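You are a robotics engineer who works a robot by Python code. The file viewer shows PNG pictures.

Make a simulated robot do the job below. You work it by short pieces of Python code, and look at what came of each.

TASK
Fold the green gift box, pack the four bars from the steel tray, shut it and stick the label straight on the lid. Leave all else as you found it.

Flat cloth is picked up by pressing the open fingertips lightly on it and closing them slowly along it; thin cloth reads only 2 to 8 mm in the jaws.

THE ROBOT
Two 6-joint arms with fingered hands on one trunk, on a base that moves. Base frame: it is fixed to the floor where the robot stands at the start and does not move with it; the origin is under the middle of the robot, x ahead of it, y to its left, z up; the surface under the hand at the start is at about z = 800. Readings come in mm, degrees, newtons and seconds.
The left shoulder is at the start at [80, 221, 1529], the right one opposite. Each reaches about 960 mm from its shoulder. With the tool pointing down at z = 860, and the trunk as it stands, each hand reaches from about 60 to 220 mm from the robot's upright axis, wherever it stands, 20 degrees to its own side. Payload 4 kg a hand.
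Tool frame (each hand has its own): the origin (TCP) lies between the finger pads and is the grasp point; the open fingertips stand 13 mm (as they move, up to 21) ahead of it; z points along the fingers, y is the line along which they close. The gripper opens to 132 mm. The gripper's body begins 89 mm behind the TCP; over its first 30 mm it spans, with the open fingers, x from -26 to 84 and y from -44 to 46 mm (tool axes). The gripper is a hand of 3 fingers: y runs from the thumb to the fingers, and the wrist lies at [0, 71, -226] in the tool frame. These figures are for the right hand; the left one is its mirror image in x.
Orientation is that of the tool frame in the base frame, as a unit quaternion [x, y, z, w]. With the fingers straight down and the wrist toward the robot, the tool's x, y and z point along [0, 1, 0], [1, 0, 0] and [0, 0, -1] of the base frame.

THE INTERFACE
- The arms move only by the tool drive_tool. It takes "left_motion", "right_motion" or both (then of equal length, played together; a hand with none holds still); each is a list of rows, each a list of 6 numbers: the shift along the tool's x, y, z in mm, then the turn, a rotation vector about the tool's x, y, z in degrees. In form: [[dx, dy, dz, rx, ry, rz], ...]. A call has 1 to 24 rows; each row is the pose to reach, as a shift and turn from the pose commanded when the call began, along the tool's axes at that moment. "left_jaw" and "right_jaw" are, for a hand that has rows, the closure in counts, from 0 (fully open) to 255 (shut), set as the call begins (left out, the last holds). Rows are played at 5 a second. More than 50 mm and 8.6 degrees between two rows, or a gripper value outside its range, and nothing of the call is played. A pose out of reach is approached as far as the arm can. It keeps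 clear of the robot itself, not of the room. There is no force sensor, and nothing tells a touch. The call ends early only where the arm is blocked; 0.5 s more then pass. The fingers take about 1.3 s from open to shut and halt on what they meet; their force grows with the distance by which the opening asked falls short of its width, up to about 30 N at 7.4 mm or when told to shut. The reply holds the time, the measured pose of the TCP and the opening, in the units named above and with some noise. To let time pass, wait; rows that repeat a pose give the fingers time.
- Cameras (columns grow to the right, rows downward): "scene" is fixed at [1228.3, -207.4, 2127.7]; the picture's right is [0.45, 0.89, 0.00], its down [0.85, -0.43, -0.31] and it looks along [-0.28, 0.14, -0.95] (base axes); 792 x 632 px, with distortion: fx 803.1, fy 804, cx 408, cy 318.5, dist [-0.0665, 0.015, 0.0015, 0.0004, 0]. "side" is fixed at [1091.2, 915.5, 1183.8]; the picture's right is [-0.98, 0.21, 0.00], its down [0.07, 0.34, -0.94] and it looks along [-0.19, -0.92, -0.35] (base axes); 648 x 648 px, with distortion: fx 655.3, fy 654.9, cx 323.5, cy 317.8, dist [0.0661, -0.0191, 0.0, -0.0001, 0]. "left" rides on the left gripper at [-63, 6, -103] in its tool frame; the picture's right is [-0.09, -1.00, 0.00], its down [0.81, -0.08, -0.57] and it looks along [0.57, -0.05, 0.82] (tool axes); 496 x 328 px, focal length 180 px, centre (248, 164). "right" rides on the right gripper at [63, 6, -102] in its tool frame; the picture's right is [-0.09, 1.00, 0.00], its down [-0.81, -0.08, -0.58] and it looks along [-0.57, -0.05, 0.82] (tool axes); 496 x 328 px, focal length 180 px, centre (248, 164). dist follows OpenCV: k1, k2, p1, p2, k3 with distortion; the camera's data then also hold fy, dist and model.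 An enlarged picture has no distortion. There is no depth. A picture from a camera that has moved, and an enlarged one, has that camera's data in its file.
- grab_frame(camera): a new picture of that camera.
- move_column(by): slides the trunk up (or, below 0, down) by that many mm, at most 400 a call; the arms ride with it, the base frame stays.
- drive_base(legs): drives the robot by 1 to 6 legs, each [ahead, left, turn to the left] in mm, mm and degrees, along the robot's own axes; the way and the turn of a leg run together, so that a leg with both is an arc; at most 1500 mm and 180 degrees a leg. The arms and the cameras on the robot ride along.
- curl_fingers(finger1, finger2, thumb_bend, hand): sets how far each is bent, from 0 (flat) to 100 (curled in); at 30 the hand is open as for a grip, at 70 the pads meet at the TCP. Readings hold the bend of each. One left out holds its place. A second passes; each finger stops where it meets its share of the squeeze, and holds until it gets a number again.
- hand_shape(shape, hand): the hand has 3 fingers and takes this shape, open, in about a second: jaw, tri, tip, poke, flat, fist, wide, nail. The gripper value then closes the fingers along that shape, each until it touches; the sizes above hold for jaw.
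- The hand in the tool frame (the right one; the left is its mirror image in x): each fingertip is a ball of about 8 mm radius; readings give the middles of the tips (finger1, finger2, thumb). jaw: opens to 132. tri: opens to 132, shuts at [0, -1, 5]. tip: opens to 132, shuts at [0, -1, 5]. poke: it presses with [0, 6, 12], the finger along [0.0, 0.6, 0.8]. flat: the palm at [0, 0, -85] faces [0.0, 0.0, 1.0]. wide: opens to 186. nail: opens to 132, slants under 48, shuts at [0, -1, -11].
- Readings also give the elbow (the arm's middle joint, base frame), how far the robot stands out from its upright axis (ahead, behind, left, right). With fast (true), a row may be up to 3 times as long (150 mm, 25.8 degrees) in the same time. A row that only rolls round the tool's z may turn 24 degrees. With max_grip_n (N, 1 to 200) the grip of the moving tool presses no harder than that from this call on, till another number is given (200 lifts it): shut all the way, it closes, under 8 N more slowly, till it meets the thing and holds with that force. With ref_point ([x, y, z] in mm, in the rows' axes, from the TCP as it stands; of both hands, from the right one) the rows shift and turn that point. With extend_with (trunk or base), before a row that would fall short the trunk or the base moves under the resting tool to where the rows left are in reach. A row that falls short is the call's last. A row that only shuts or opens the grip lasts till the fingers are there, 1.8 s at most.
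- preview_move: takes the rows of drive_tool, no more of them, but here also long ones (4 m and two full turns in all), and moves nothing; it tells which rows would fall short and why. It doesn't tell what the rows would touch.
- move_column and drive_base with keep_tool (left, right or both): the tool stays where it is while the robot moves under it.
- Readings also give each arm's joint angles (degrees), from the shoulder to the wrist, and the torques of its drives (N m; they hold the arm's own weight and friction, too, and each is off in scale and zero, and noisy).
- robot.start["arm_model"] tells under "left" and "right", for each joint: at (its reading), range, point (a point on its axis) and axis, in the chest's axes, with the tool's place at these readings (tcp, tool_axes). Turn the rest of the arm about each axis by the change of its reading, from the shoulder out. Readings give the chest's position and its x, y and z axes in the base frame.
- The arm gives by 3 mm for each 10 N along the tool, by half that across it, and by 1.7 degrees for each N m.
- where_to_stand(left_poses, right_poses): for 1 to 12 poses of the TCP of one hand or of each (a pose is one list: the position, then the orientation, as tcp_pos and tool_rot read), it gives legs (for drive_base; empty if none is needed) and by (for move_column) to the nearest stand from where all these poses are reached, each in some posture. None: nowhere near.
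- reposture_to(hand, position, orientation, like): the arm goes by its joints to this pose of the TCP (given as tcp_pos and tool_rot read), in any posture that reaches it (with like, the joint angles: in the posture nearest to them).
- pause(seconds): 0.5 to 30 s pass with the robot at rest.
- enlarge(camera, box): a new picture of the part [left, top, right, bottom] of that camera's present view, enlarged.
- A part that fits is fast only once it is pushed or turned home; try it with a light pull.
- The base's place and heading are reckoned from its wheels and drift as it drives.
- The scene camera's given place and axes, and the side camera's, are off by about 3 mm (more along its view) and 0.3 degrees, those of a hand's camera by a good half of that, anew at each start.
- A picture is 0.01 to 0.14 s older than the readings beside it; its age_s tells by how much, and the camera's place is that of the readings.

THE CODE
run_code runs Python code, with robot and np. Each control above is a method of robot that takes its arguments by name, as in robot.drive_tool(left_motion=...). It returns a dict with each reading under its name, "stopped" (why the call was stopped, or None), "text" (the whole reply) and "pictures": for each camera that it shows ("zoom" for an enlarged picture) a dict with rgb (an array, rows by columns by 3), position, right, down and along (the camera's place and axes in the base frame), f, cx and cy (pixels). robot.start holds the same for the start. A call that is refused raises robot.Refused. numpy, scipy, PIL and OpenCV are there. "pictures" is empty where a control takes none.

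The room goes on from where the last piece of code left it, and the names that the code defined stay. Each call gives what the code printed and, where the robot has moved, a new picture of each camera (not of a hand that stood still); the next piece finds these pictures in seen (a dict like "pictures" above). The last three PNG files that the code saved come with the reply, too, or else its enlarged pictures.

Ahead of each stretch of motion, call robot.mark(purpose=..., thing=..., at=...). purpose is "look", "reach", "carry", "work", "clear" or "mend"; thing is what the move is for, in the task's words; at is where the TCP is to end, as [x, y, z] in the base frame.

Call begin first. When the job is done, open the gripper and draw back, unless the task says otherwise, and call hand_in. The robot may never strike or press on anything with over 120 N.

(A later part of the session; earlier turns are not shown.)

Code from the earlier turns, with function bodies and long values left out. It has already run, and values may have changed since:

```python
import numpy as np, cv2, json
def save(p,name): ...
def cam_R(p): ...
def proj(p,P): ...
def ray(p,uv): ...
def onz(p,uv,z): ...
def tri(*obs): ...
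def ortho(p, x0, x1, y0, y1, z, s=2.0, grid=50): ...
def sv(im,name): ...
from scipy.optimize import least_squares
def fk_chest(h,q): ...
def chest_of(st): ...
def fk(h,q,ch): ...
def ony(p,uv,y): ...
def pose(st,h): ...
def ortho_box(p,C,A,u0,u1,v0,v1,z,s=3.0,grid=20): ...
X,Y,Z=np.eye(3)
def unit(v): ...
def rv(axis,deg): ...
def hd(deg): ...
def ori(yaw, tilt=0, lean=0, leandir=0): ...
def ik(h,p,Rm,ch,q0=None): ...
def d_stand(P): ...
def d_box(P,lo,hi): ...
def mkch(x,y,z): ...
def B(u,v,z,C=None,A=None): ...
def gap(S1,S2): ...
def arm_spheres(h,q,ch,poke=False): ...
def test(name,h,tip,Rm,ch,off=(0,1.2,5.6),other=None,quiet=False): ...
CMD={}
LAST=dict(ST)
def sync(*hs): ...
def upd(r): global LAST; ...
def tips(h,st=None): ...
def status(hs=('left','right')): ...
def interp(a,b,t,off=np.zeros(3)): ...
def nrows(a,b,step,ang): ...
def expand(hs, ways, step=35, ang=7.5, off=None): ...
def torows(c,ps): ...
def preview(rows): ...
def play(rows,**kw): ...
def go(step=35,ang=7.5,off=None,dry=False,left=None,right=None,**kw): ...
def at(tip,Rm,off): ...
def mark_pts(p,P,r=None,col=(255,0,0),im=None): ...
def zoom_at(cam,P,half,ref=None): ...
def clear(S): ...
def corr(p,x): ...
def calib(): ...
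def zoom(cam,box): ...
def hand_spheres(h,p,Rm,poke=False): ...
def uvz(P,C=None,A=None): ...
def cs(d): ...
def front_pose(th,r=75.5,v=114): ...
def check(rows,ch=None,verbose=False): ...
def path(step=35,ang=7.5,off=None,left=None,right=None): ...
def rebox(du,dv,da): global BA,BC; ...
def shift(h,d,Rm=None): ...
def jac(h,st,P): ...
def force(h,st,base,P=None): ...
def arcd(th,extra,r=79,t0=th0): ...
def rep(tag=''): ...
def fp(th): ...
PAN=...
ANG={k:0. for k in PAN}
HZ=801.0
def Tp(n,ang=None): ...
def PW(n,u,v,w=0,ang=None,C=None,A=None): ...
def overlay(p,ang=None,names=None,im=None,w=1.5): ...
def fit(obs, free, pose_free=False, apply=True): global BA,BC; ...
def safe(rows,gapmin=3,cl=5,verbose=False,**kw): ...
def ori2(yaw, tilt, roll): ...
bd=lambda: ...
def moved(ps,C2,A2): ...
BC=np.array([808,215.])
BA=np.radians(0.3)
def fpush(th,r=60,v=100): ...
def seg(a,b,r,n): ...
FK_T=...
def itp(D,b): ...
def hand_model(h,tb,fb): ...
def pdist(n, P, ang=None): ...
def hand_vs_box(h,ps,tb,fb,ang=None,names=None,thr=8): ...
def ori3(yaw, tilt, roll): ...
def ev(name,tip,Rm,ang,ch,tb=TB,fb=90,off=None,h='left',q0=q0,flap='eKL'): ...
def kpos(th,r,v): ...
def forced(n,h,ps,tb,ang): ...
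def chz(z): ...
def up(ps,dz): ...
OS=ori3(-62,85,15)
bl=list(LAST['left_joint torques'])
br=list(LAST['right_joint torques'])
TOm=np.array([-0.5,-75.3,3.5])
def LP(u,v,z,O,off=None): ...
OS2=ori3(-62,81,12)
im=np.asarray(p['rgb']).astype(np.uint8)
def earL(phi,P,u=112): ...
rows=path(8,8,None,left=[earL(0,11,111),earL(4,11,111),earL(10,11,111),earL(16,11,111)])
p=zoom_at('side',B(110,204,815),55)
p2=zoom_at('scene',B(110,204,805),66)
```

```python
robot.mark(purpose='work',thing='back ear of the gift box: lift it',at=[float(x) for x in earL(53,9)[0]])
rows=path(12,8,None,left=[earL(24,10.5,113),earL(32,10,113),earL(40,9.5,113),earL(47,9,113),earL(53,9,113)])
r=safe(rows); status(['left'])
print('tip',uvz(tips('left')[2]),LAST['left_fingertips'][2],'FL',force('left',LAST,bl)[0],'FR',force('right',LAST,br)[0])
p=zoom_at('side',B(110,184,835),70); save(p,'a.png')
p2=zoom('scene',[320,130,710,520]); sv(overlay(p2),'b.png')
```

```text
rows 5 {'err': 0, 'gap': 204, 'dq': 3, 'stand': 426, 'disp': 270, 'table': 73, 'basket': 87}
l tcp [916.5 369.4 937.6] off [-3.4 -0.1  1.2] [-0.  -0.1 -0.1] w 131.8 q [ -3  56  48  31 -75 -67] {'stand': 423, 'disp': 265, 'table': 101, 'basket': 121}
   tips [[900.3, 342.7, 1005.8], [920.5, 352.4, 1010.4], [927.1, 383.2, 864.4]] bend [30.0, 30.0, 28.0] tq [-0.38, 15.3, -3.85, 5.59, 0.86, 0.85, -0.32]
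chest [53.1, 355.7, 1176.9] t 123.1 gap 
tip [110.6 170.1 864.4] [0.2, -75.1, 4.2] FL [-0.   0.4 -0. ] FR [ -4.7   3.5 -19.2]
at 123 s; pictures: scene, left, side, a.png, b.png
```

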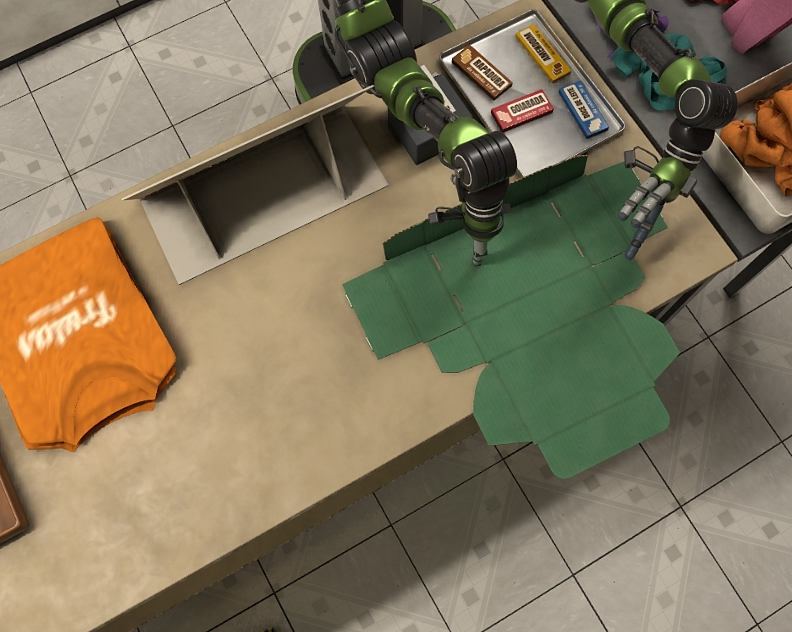

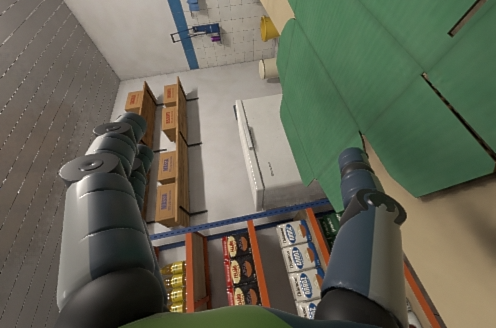

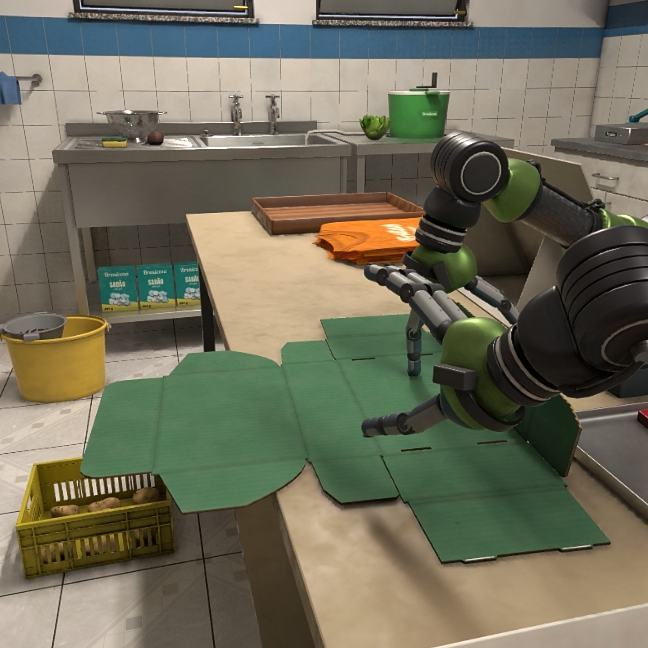

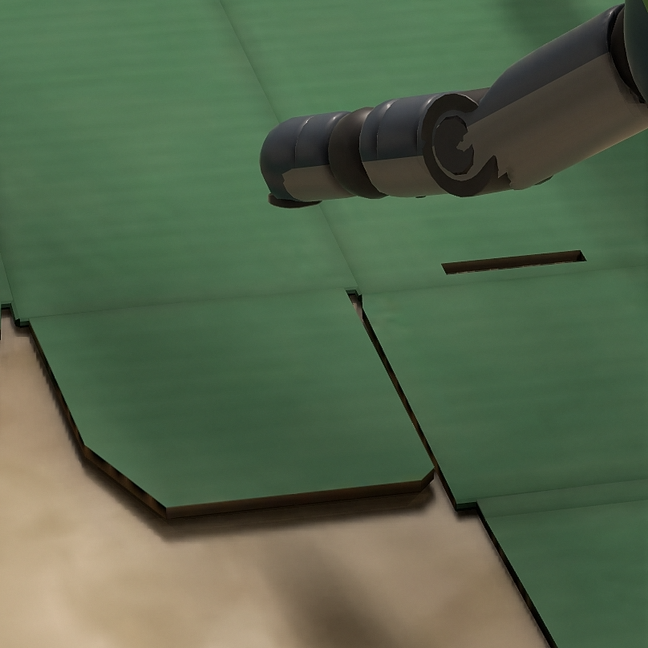

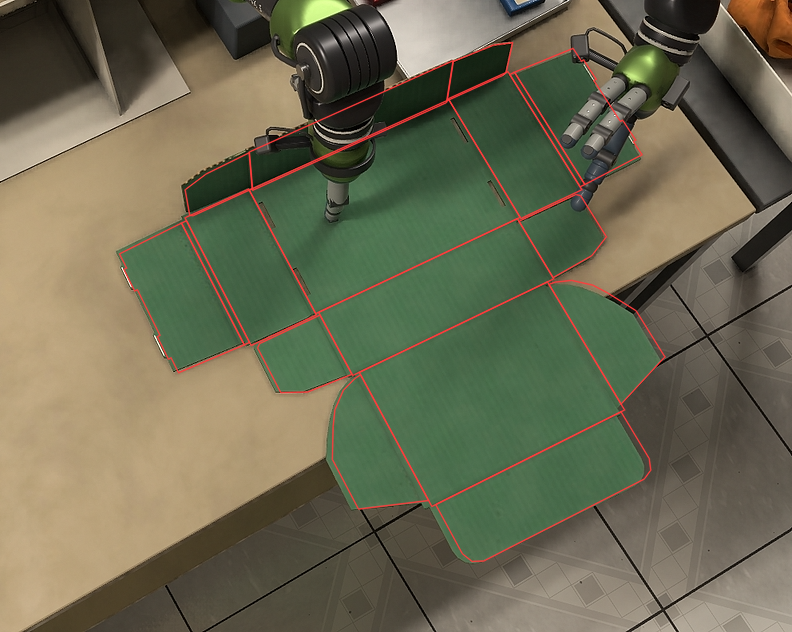

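```python
from scipy.ndimage import map_coordinates
def green(p):
    im=cv2.GaussianBlur(np.asarray(p['rgb']).astype(np.float32),(0,0),0.8); R_,G_,B_=im[...,0],im[...,1],im[...,2]
    return (G_-R_)/(G_+R_+6)-np.clip((R_-B_)/(G_+10)-0.22,0,1)*1.2
def edgefit(pics,free=(),pose_free=True,names=None,apply=True,search=(14,8,4),thr=0.07):
    global BC,BA
    x=np.array([ANG[k] for k in free]+([0,0,0] if pose_free else []),float); Gs=[green(p) for p in pics]
    def model(x): 
        an={**ANG,**dict(zip(free,x))}; C,A=(BC+x[-3:-1],BA+np.radians(x[-1])) if pose_free else (BC,BA); return an,C,A
    def world(n,q,an,C,A):
        Rm,t=Tp(n,an); q=q@Rm.T+t; c,s=np.cos(A),np.sin(A); return np.c_[C[0]+q[:,0]*c-q[:,1]*s,C[1]+q[:,0]*s+q[:,1]*c,HZ+q[:,2]]
    for sr in search:
        an,C,A=model(x); O=[]
        for p,G in zip(pics,Gs):
            for n in names or PAN:
                poly=np.array(PAN[n][3],float); cen=poly.mean(0); c3=world(n,np.array([[*cen,0],[*cen,1]]),an,C,A); nrm=c3[1]-c3[0]; view=p['position']-c3[0]; cosv=nrm@view/np.linalg.norm(view)
                if abs(cosv)<0.12: continue
                w=1.5*np.sign(cosv); sc=p['f']/np.linalg.norm(view); Q=[];N=[];T=[]
                for a,b in zip(poly,np.roll(poly,-1,0)):
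                    L=np.linalg.norm(b-a)
                    if L<12: continue
                    d=(b-a)/L; no=np.array([d[1],-d[0]]); no*=np.sign(no@((a+b)/2-cen))
                    for s in np.arange(4,L-3,7):
                        q=a+d*s; uv=proj(p,world(n,np.array([[*q,w],[*(q+d),w],[*(q+no),w]]),an,C,A)); t=uv[1]-uv[0]; t/=np.linalg.norm(t); nn=np.array([t[1],-t[0]]); nn*=np.sign(nn@(uv[2]-uv[0]))
                        k=np.arange(-sr*sc*.5-3,sr*sc*.5+3,.25); pts=uv[0]+k[:,None]*nn
                        if pts.min()<1 or pts[:,0].max()>G.shape[1]-2 or pts[:,1].max()>G.shape[0]-2: continue
                        g=map_coordinates(G,[pts[:,1],pts[:,0]],order=1)
                        if g[:6].min()<thr+.04: continue
                        j=np.where(g<thr)[0]
                        if len(j)==0: continue
                        Q.append([*q,w]);N.append(nn);T.append(pts[j[0]])
                if Q: O.append((p,n,np.array(Q),np.array(N),np.array(T),sc))
        def f(x):
            an,C,A=model(x); return np.concatenate([((proj(p,world(n,Q,an,C,A))-T)*N).sum(1)/sc for p,n,Q,N,T,sc in O])
        r=least_squares(f,x,loss='cauchy',f_scale=0.7); x=r.x
    cnt={}
    for p,n,Q,N,T,sc in O: cnt[n]=cnt.get(n,0)+len(Q)
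    print(dict(zip(free,np.round(x,1))),x[len(free):].round(2),'med',np.median(np.abs(r.fun)).round(2),cnt)
    if apply:
        ANG.update(dict(zip(free,x)))
        if pose_free: BC=BC+x[-3:-1]; BA=BA+np.radians(x[-1]); print('box',BC,np.degrees(BA))
edgefit([p2],names=['base','lid','tuck','dL','dR','oR','iR','eKR','oL','iL'])
pd=zoom('side',[290,280,630,590])
edgefit([pd],names=['oL','iL','oR','iR','eKR'],apply=False)
edgefit([p],free=['eKL'],pose_free=False,names=['eKL'])
sv(overlay(p),'a.png'); sv(overlay(p2),'b.png')
```

```text
{} [ 0.4 -2.5 -0.7] med 0.56 {'lid': 2, 'tuck': 45, 'dL': 30, 'dR': 30, 'oR': 11, 'iR': 40, 'eKR': 19, 'oL': 14, 'iL': 21}
box [814.4 212.2] -1.5909437140531921
{} [ 0.3 -1.5  0.1] med 0.6 {'oL': 20, 'iL': 40, 'oR': 10, 'iR': 30, 'eKR': 9}
{'eKL': np.float64(2.2)} [] med 0.34 {'eKL': 28}
at 123 s; pictures: a.png, b.png
```

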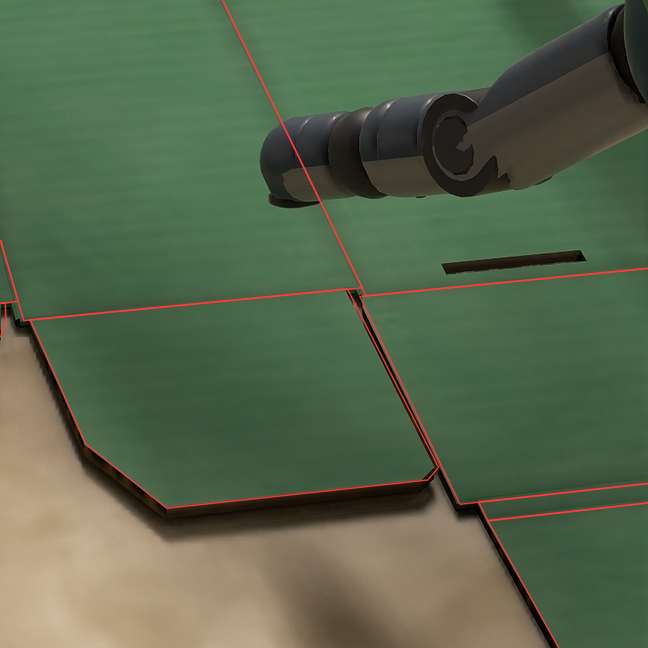

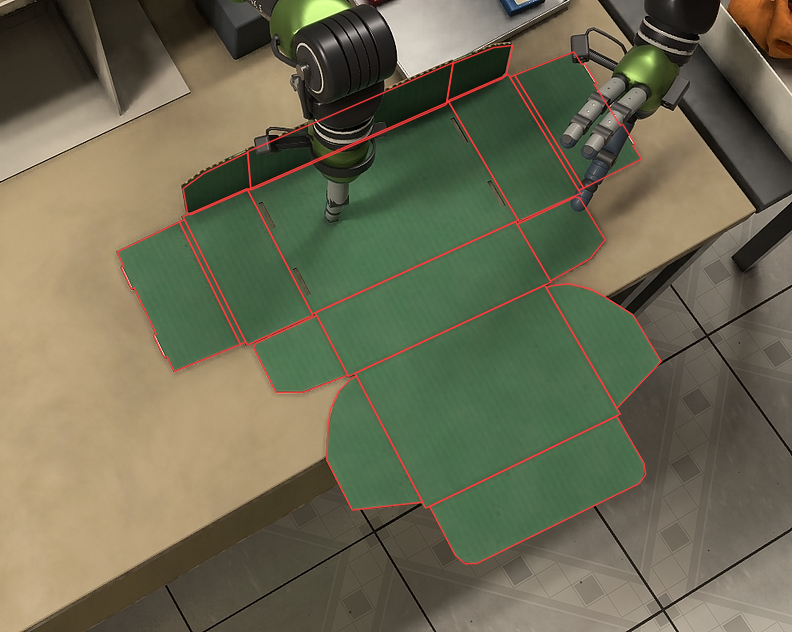

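```python
print(FK_T)
T=tips('left')[2]
pa=zoom_at('side',T,54); pb=zoom_at('scene',T,66)
def circ(p,P,r=8.3,im=None):
    im=np.asarray(p['rgb']).astype(np.uint8).copy() if im is None else im
    for Q in np.atleast_2d(P):
        uv=proj(p,Q)[0]; rr=r*p['f']/np.dot(Q-p['position'],p['along'])
        cv2.circle(im,tuple(np.round(uv*8).astype(int)),int(rr*8),(255,255,0),1,cv2.LINE_AA,3)
    return im
sv(circ(pa,tips('left')),'a.png'); sv(circ(pb,tips('left')),'b.png'); print(proj(pa,T),proj(pb,T))
qL=np.array(LAST['left_joint angles'],float); ch=chest_of(LAST)
for a in (62,58,45,30,15,0,-8):
    O=rv(X,a)@OS
    ev(f'roll{a}',B(112,215,808+(3.5 if a<30 else 0)),O,ANG,ch,tb=30,fb=30,off=TOm,q0=qL)
```

```text
{30: ((-61, -49), (-75, 4)), 41: ((-58, -50), (-57.5, 4.6)), 48: ((-58, -49), (-45.7, 4.2)), 60: ((-56, -42), (-25.5, 3.8)), 70: ((-42, -39), (-9, 4)), 74: ((-39, -39), (0, 0))}
[[327.7 326. ]] [[399.2 319.3]]
roll62    e 0.0 [-18  66  27 -30 -72 -64] w [ 797  363 1037] [303, 204, 61, 195] forced 0 {'thumb/table': 0, 'thumb/eKL': 4}
roll58    e 0.0 [-17  63  33 -26 -73 -66] w [ 797  380 1041] [315, 207, 67, 186] forced 0 {'thumb/table': 0, 'thumb/eKL': 4}
roll45    e 0.0 [-12  59  43 -12 -75 -69] w [ 797  433 1045] [357, 221, 73, 155] forced 0 {'thumb/table': 0, 'thumb/eKL': 4}
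roll30    e 0.0 [ -7  56  47   4 -73 -71] w [ 797  494 1034] [397, 240, 74, 121] forced 0 {'thumb/table': 0, 'thumb/eKL': 4}
roll15    e 0.0 [ -3  54  47  21 -71 -73] w [ 797  550 1012] [424, 261, 63, 92] forced 0 {'thumb/table': 4}
roll0     e 0.0 [  2  54  41  38 -66 -78] w [797 597 973] [447, 282, 41, 38] forced 0 {'thumb/table': 4}
roll-8    e 0.0 [  3  54  35  48 -64 -83] w [797 618 947] [457, 294, 25, 5] forced 0 {'thumb/table': 4}
at 123 s; pictures: a.png, b.png
```

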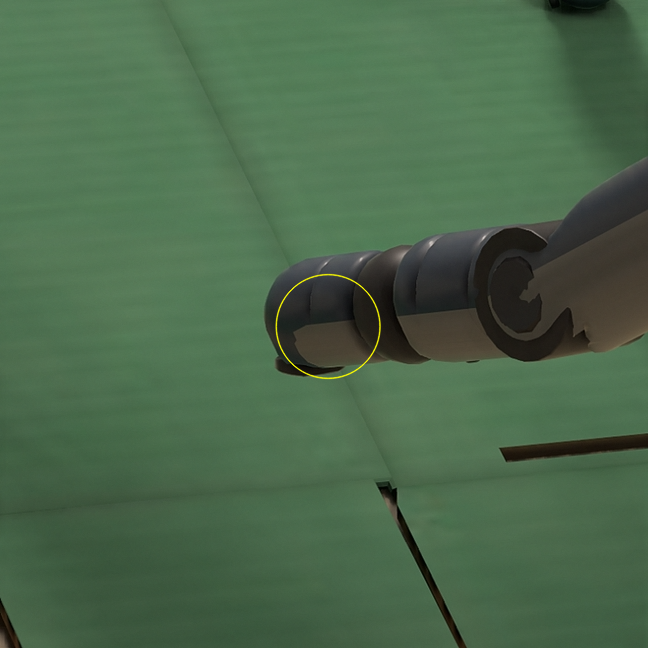

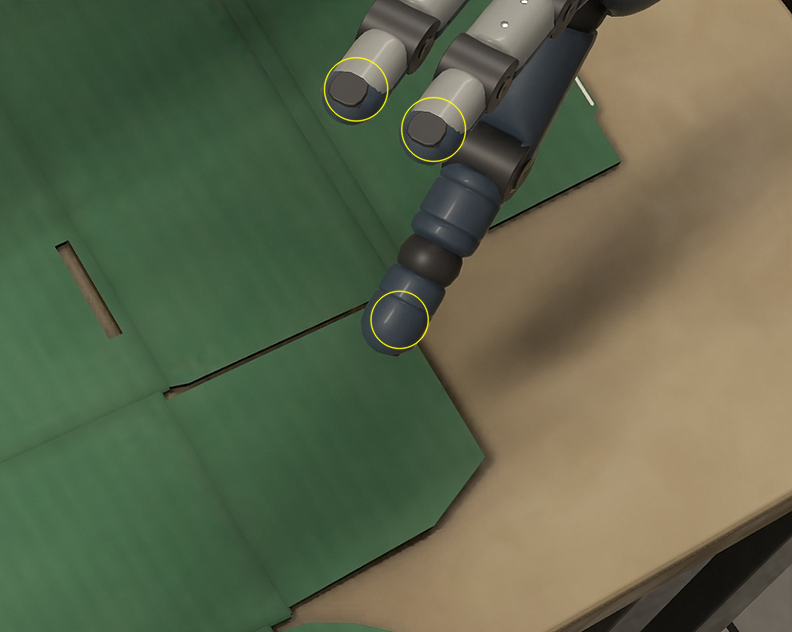

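```python
def OR(a): return rv(X,a)@OS
robot.mark(purpose='mend',thing='back ear of the gift box: set the thumb tip at its edge again',at=[float(x) for x in LP(114,218,806,OR(62))[0]])
rows=path(40,8.3,{'left':TOm},left=[LP(114,215,838,OR(40)),LP(114,220,815,OR(62)),LP(114,218,806,OR(62))])
for a in rows['left']: print(hand_vs_box('left',a,30,30,thr=10))
r=safe(rows); status(['left'])
print('tip',uvz(tips('left')[2]),LAST['left_fingertips'][2],'FL',force('left',LAST,bl)[0],'FR',force('right',LAST,br)[0])
pa=zoom_at('side',B(110,204,810),54); pb=zoom_at('scene',B(110,204,805),66)
sv(circ(pa,tips('left'),9),'a.png'); sv(circ(pb,tips('left'),9,overlay(pb)),'b.png')
```

```text
{}
{}
{}
{}
{}
{}
{}
{'thumb/table': 7}
{'thumb/table': -2, 'thumb/eKL': 7}
rows 9 {'err': 0, 'gap': 81, 'dq': 8, 'stand': 306, 'disp': 207, 'table': 59, 'basket': 128}
l tcp [919.8 357.  834.1] off [ 0.8 -0.2  4. ] [ 0.4 -0.1  0. ] w 131.8 q [-18  66  27 -30 -72 -64] {'stand': 304, 'disp': 206, 'table': 62, 'basket': 193}
   tips [[898.2, 285.9, 844.0], [918.0, 285.3, 855.4], [936.2, 426.5, 810.4]] bend [30.0, 30.0, 28.0] tq [-0.52, 14.94, -3.83, 4.06, -0.12, 0.33, -0.15]
chest [53.0, 355.6, 1176.7] t 125.3 gap 
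tip [115.7 217.5 810.4] [0.2, -75.1, 4.2] FL [-0.2  3.8  0.3] FR [ -5.6   2.9 -18.6]
at 125 s; pictures: scene, left, side, a.png, b.png
```

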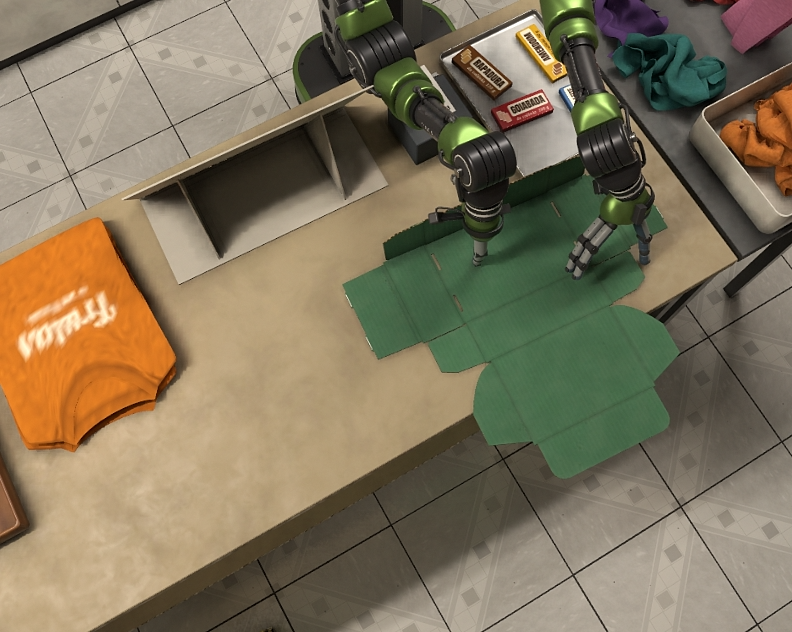

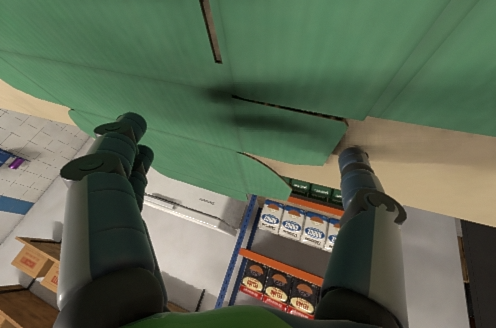

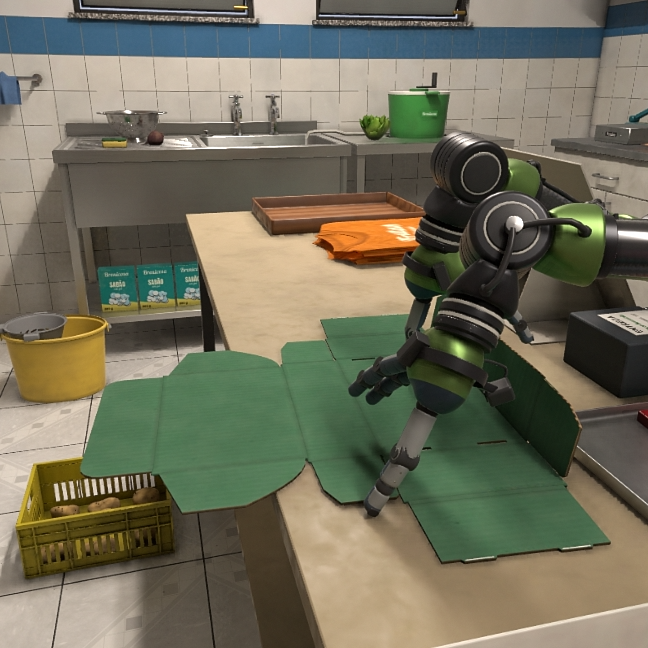

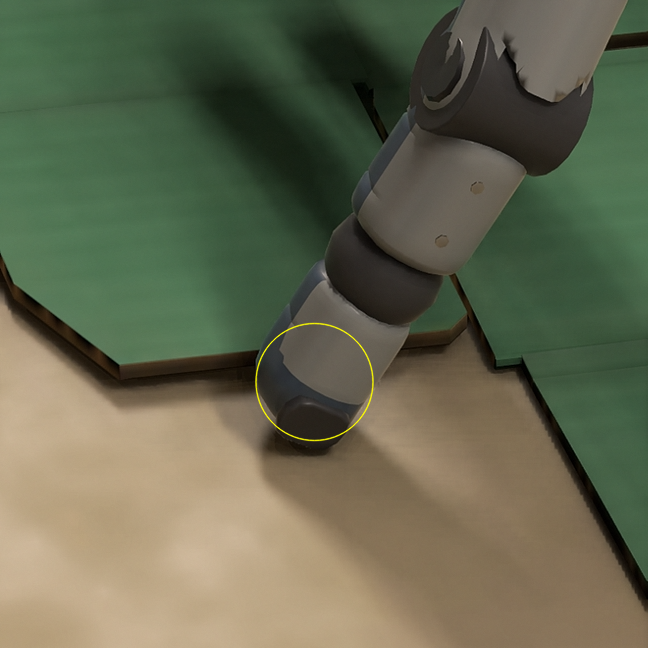

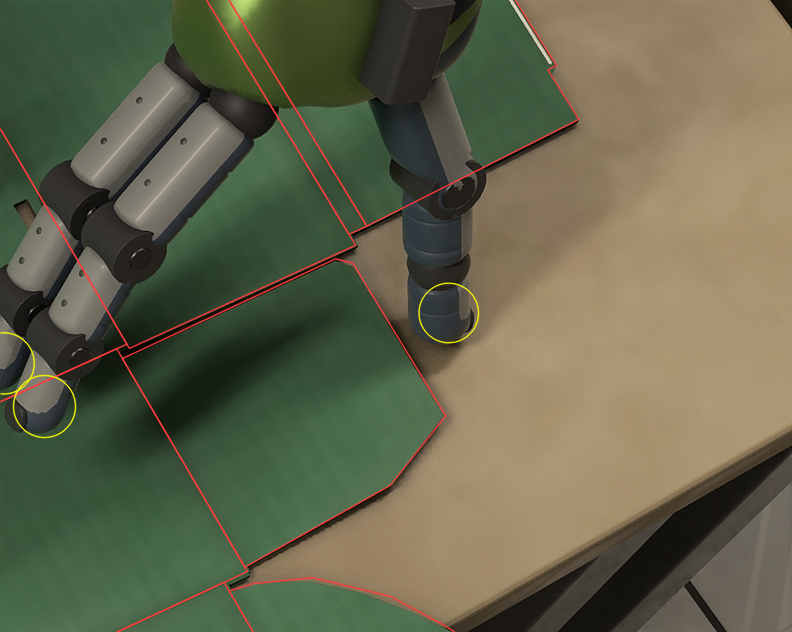

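```python
robot.mark(purpose='work',thing='back ear of the gift box: bring the thumb tip against its edge',at=[float(x) for x in LP(114,209,803,OR(62))[0]])
rows=path(6,8.3,{'left':TOm},left=[LP(114,217,803,OR(62)),LP(114,208.5,803,OR(62))])
r=safe(rows); status(['left'])
print('tip',uvz(tips('left')[2]),LAST['left_fingertips'][2],'FL',force('left',LAST,bl)[0],'FR',force('right',LAST,br)[0])
pa=zoom_at('side',B(110,204,810),54); pb=zoom_at('scene',B(110,204,805),66)
sv(circ(pa,tips('left'),9,overlay(pa)),'a.png'); sv(circ(pb,tips('left'),9,overlay(pb)),'b.png')
pl=zoom('left',[310,100,400,190]); save(pl,'c.png')
```

```text
rows 3 {'err': 0, 'gap': 74, 'dq': 2, 'stand': 298, 'disp': 206, 'table': 56, 'basket': 192}
l tcp [920.8 349.  831.5] off [2.1 1.3 4.4] [ 1.1 -0.4  0.1] w 130.6 q [-19  69  20 -32 -69 -61] {'stand': 295, 'disp': 206, 'table': 60, 'basket': 202}
   tips [[899.2, 277.7, 840.5], [919.0, 277.0, 851.9], [937.2, 422.3, 809.9]] bend [30.0, 30.0, 31.0] tq [-0.91, 13.09, -3.93, 3.89, 1.29, 0.12, -0.29]
chest [52.6, 356.0, 1176.6] t 126.5 gap 
tip [116.9 213.4 809.9] [0.8, -78.1, 2.1] FL [-2.4  0.2 -1.6] FR [ -5.6   3.7 -18.8]
at 126 s; pictures: scene, left, side, a.png, b.png, c.png
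```

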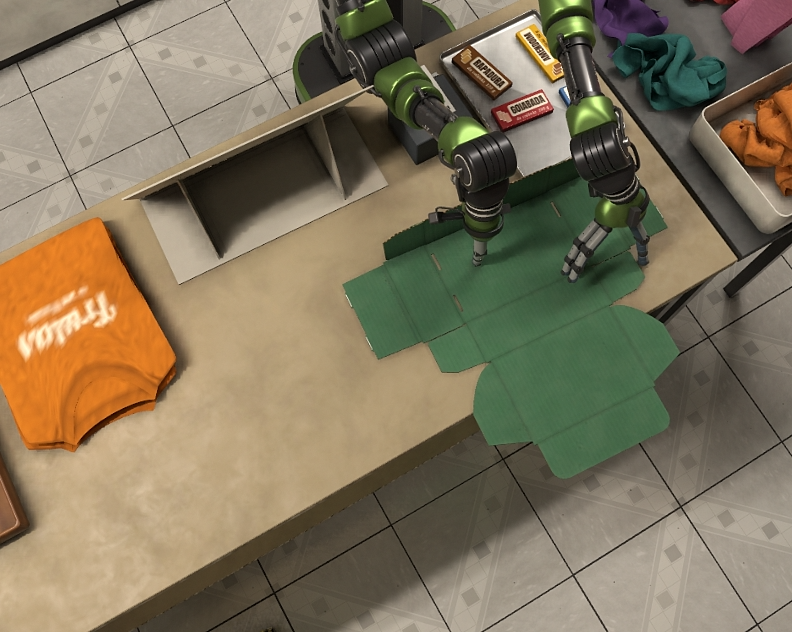

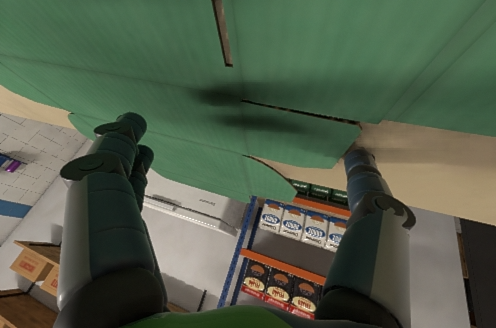

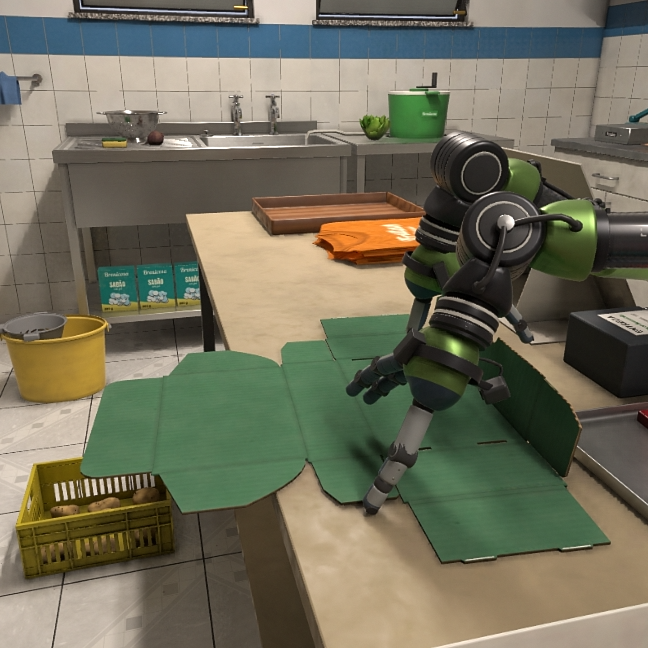

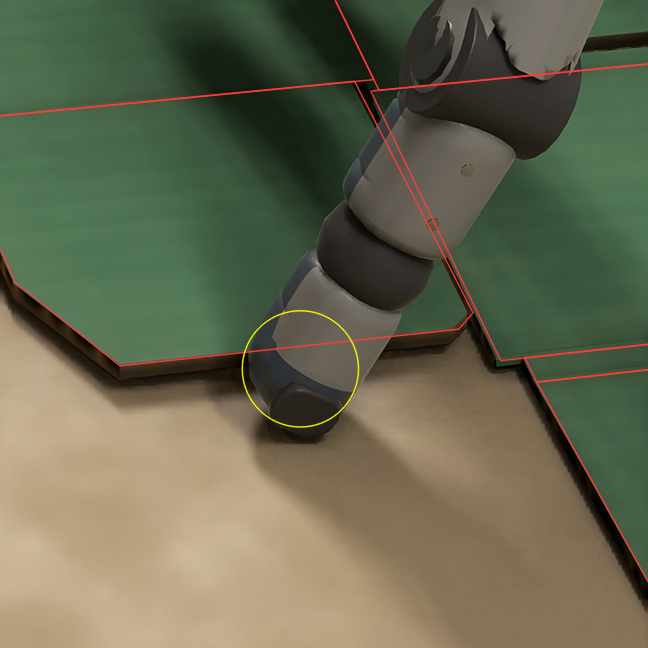

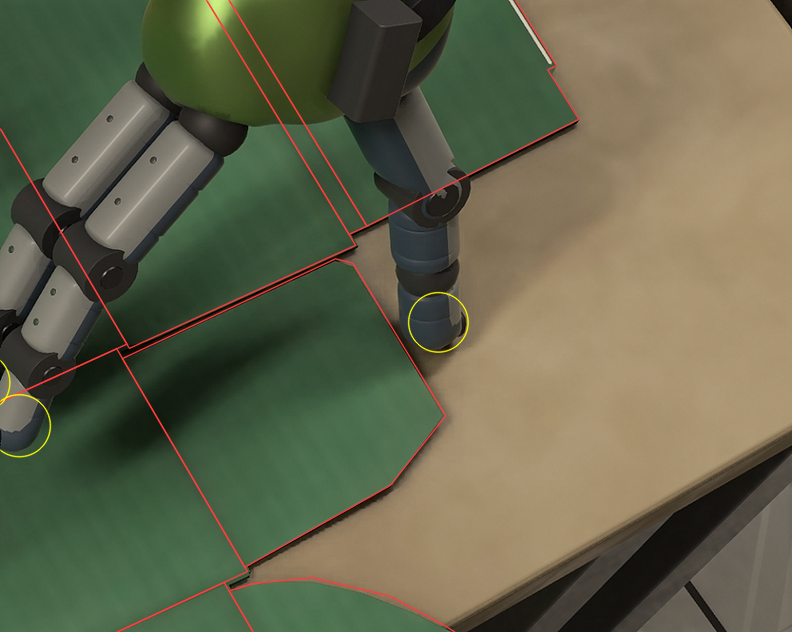

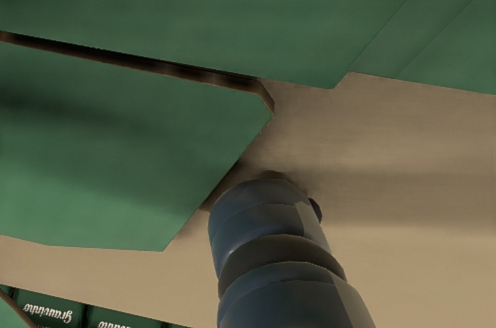

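```python
W=[LP(114,204.5,804,OR(62)),LP(114.5,204,805.5,OR(54)),LP(115,203.5,807.5,OR(46)),LP(116,203,810,OR(38)),LP(116.5,202.5,812.5,OR(30)),LP(117,201.5,815,OR(22)),LP(117.5,200.5,817,OR(14)),LP(118,199,819,OR(6)),LP(118,196,820,OR(0))]
robot.mark(purpose='work',thing='back ear of the gift box: roll its edge up over the thumb',at=[float(x) for x in W[-1][0]])
rows=path(30,8.3,{'left':TOm},left=W)
r=safe(rows); status(['left'])
print('tip',uvz(tips('left')[2]),LAST['left_fingertips'][2],'FL',force('left',LAST,bl)[0],'FR',force('right',LAST,br)[0])
pa=zoom_at('side',B(110,204,815),54); pb=zoom_at('scene',B(110,204,805),66)
sv(circ(pa,tips('left'),9,overlay(pa)),'a.png'); sv(circ(pb,tips('left'),9,overlay(pb)),'b.png')
```

```text
rows 9 {'err': 0, 'gap': 70, 'dq': 17, 'stand': 295, 'disp': 208, 'table': 49, 'basket': 54}
l tcp [921.7 401.8 894.7] off [-0.7  8.4  1.8] [ 1.3 -0.1  0.3] w 131.3 q [  0  54  42  36 -66 -76] {'stand': 442, 'disp': 278, 'table': 52, 'basket': 55}
   tips [[900.0, 376.1, 961.7], [919.9, 385.8, 967.8], [938.4, 414.8, 821.6]] bend [30.0, 30.0, 30.0] tq [-5.5, 14.16, -3.98, 4.8, 2.54, -0.43, -0.34]
chest [52.2, 357.4, 1175.4] t 128.9 gap 
tip [118.3 206.  821.6] [0.3, -76.0, 4.2] FL [-3.7 -6.8  0.9] FR [ -3.9   6.2 -19.4]
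at 129 s; pictures: scene, left, side, a.png, b.png
```

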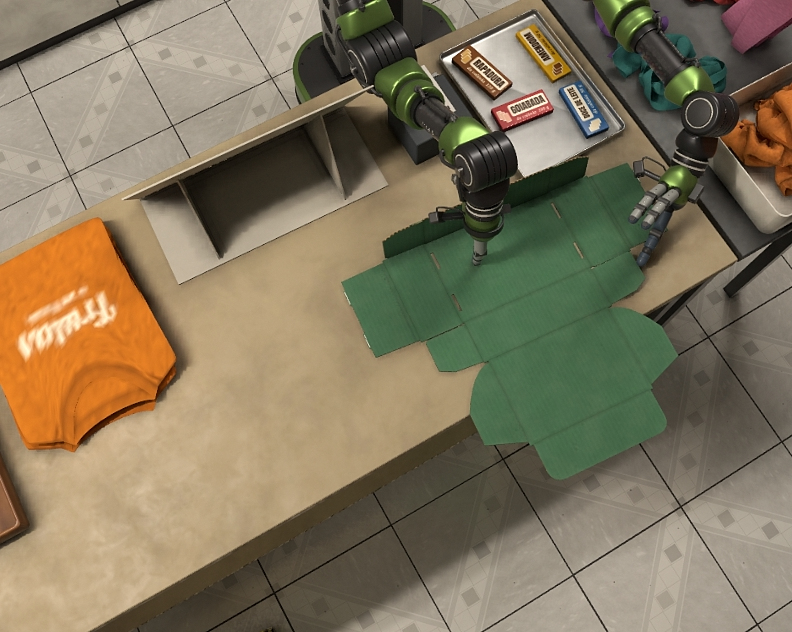

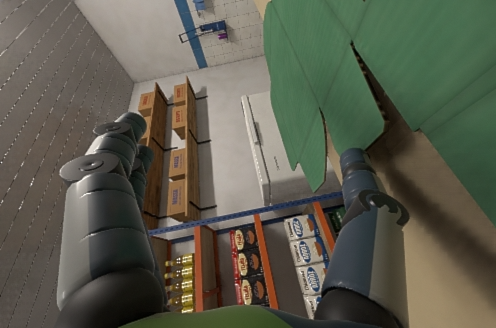

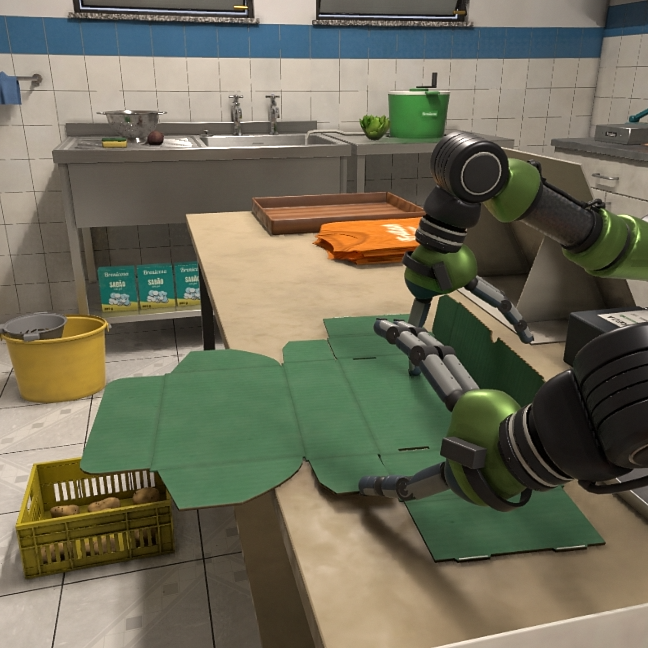

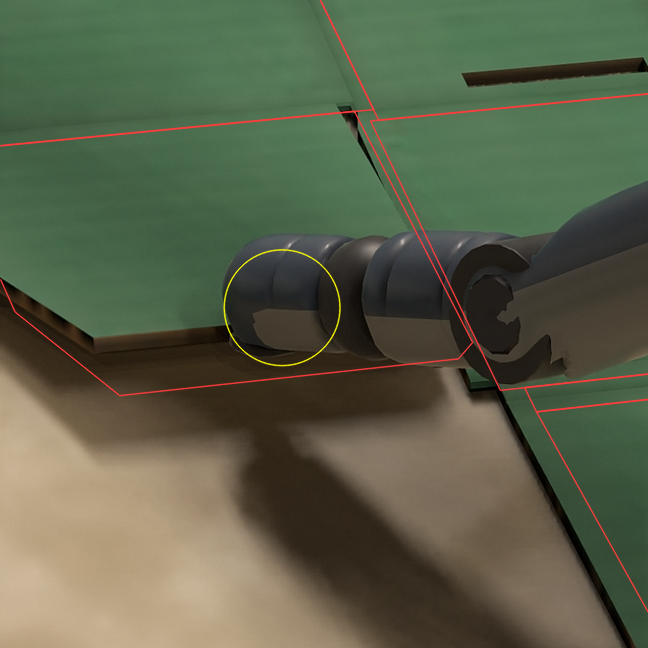

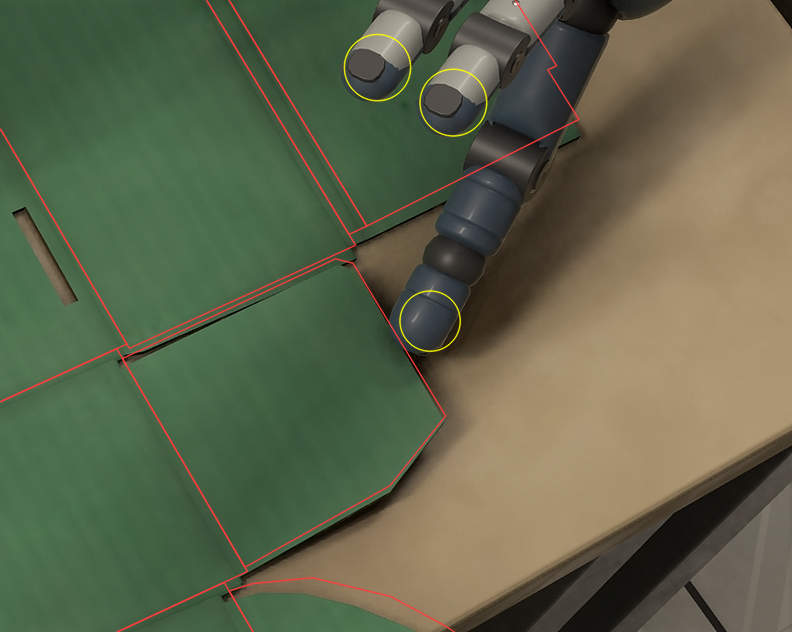

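```python
FLAT=['base','lid','tuck','dL','dR','oR','iR','eKR','oL','iL']
p2=zoom('scene',[320,130,710,520]); edgefit([p2],names=FLAT)
ANG['eKL']=7.5; edgefit([pa],free=['eKL'],pose_free=False,names=['eKL'])
print('tip',uvz(tips('left')[2]),'cmd',uvz(CMD['left'][0]+CMD['left'][1]@TOm),'R',uvz(tips('right')[2]))
robot.mark(purpose='work',thing='floor of the gift box: hold it down harder',at=[float(x) for x in shift('right',(0,0,-8))[0]])
rows=path(4,8,None,right=[shift('right',(0,0,-8))])
r=safe(rows); status()
print('tip',uvz(tips('left')[2]),LAST['left_fingertips'][2],'FL',force('left',LAST,bl)[0],'FR',force('right',LAST,br)[0])
p2=zoom('scene',[320,130,710,520]); edgefit([p2],names=FLAT)
pa=zoom_at('side',B(110,204,815),54); edgefit([pa],free=['eKL'],pose_free=False,names=['eKL'])
sv(circ(pa,tips('left'),9,overlay(pa)),'a.png'); pl=zoom('left',[310,100,400,190]); save(pl,'c.png')
```

```text
{} [ 0.1 -1.1 -0.9] med 0.53 {'lid': 2, 'tuck': 45, 'dL': 30, 'dR': 30, 'oR': 11, 'iR': 40, 'eKR': 19, 'oL': 11, 'iL': 23}
box [814.5 211.1] -2.5285824297645303
{'eKL': np.float64(8.2)} [] med 0.19 {'eKL': 8}
tip [114.8 209.  821.6] cmd [114.7 199.  820. ] R [ -9.6 -54.5 811.9]
rows 2 {'err': 0, 'gap': 236, 'dq': 3, 'stand': 26, 'disp': 24, 'table': 64, 'basket': 440}
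l tcp [921.2 401.1 896.1] off [-1.2  7.7  3.2] [ 1.3 -0.5  0.4] w 131.2 q [  0  54  42  36 -66 -76] {'stand': 443, 'disp': 280, 'table': 53, 'basket': 56}
   tips [[899.1, 375.3, 963.0], [918.8, 385.1, 969.2], [938.1, 414.0, 823.8]] bend [30.0, 30.0, 30.0] tq [-5.58, 14.43, -4.43, 5.38, 2.47, -0.96, -0.28]
r tcp [736.8 175.  841.3] off [ 4.6 -2.1 16. ] [-1.4 -4.4 -0.6] w 130.6 q [  -3   47   72   -6 -100 -163] {'stand': 31, 'disp': 17, 'table': 64, 'basket': 440}
   tips [[664.8, 182.7, 862.7], [672.6, 205.8, 862.4], [801.5, 157.8, 811.2]] bend [30.0, 30.0, 30.0] tq [-3.58, 1.12, 1.55, -4.53, 1.97, -1.51, 0.26]
chest [50.0, 358.9, 1176.3] t 129.9 gap 238
tip [114.6 208.2 823.8] [0.2, -75.3, 4.1] FL [-6.7 -5.3  2.2] FR [ -0.3   6.  -32. ]
{} [ 0.1 -0.  -0. ] med 0.64 {'base': 3, 'lid': 2, 'tuck': 45, 'dL': 30, 'dR': 30, 'oR': 12, 'iR': 40, 'eKR': 19, 'oL': 11, 'iL': 23}
box [814.5 211.1] -2.567732774460036
{'eKL': np.float64(9.9)} [] med 0.13 {'eKL': 7}
at 130 s; pictures: scene, side, a.png, c.png
```

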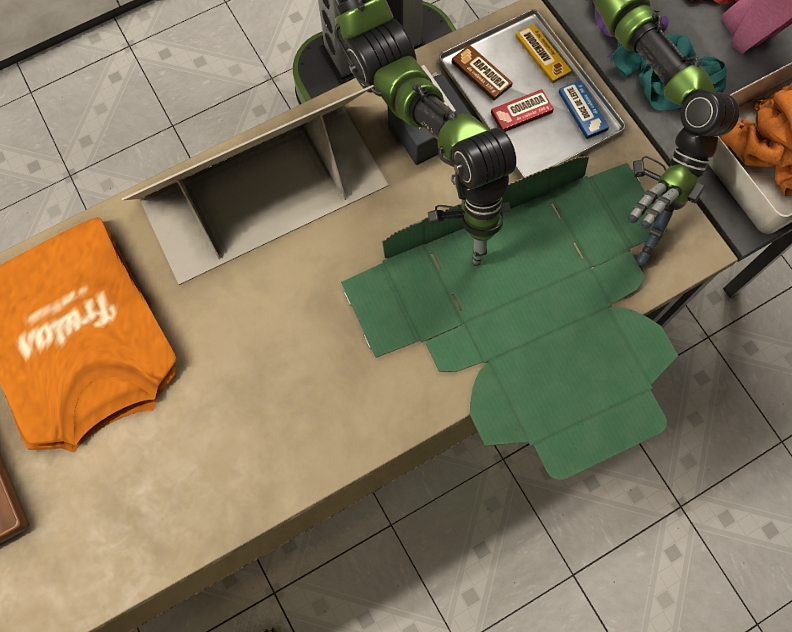

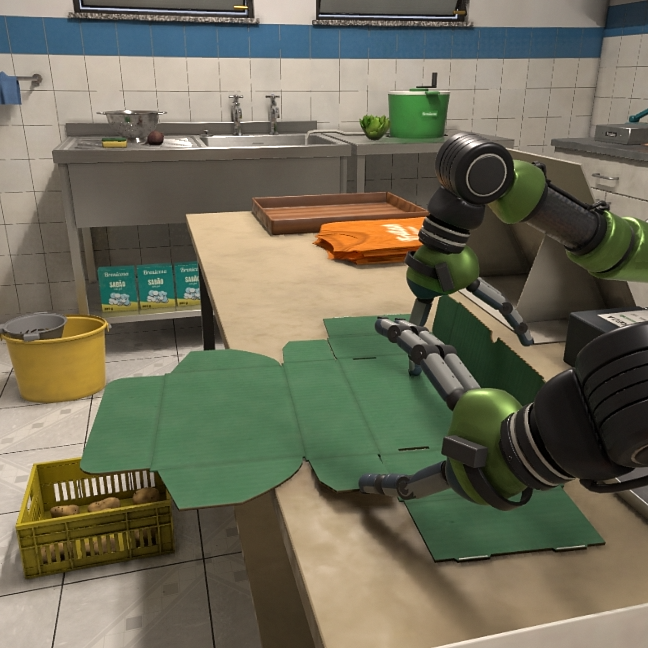

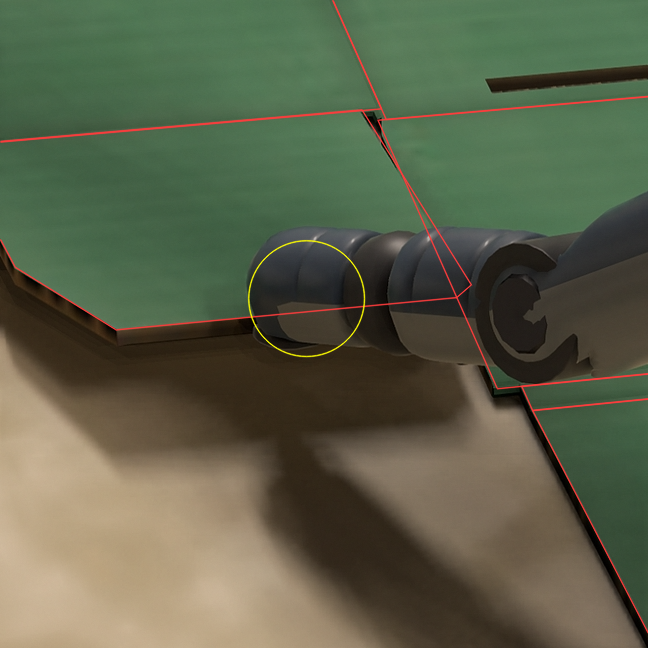

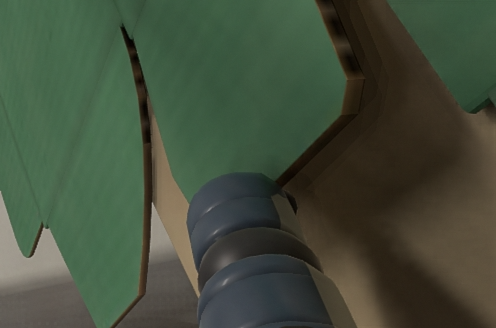

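```python
def earL(phi,Fr=10.5,u=116.2,O=OS):
    c,s=cs(phi); Ft=min(3,3*(phi-2)/24); Fv=-Fr*c-Ft*s; Fz=-Fr*s+Ft*c
    return LP(u,124.5+77.5*c+6.4+1.25*Fv,801+77.5*s+6+0.8*Fz,O)
W=[earL(10),earL(17),earL(28),earL(39),earL(47,9)]
robot.mark(purpose='work',thing='back ear of the gift box: lift it',at=[float(x) for x in W[-1][0]])
rows=path(20,8,None,left=W)
r=safe(rows); status(['left'])
print('tip',uvz(tips('left')[2]),LAST['left_fingertips'][2],'FL',force('left',LAST,bl)[0],'FR',force('right',LAST,br)[0])
p2=zoom('scene',[320,130,710,520]); edgefit([p2],names=FLAT)
pa=zoom_at('side',B(110,184,835),70)
sv(circ(pa,tips('left'),9),'a.png'); pl=zoom('left',[290,80,420,210]); save(pl,'c.png')
```

```text
rows 5 {'err': 0, 'gap': 208, 'dq': 5, 'stand': 427, 'disp': 269, 'table': 49, 'basket': 56}
l tcp [922.6 370.  939.6] off [-0.4  2.4  6.7] [ 0.6 -1.1  0.2] w 130.8 q [ -2  55  47  34 -69 -70] {'stand': 428, 'disp': 266, 'table': 96, 'basket': 106}
   tips [[899.8, 345.1, 1006.6], [919.6, 354.9, 1012.8], [940.4, 376.3, 878.6]] bend [30.0, 30.0, 31.0] tq [-3.49, 9.45, -4.25, 2.81, 0.5, -1.24, -0.34]
chest [49.1, 357.1, 1177.1] t 131.5 gap 
tip [118.3 170.7 878.6] [1.0, -63.3, 8.2] FL [-4.6 -1.6 -5.6] FR [  1.5   4.8 -31.4]
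{} [ 0.8 -0.6 -0.4] med 0.55 {'base': 3, 'lid': 2, 'tuck': 45, 'dL': 30, 'dR': 30, 'oR': 13, 'iR': 40, 'eKR': 19, 'oL': 13, 'iL': 19}
box [815.4 210.4] -2.9649274100296807
at 132 s; pictures: scene, left, side, a.png, c.png
```

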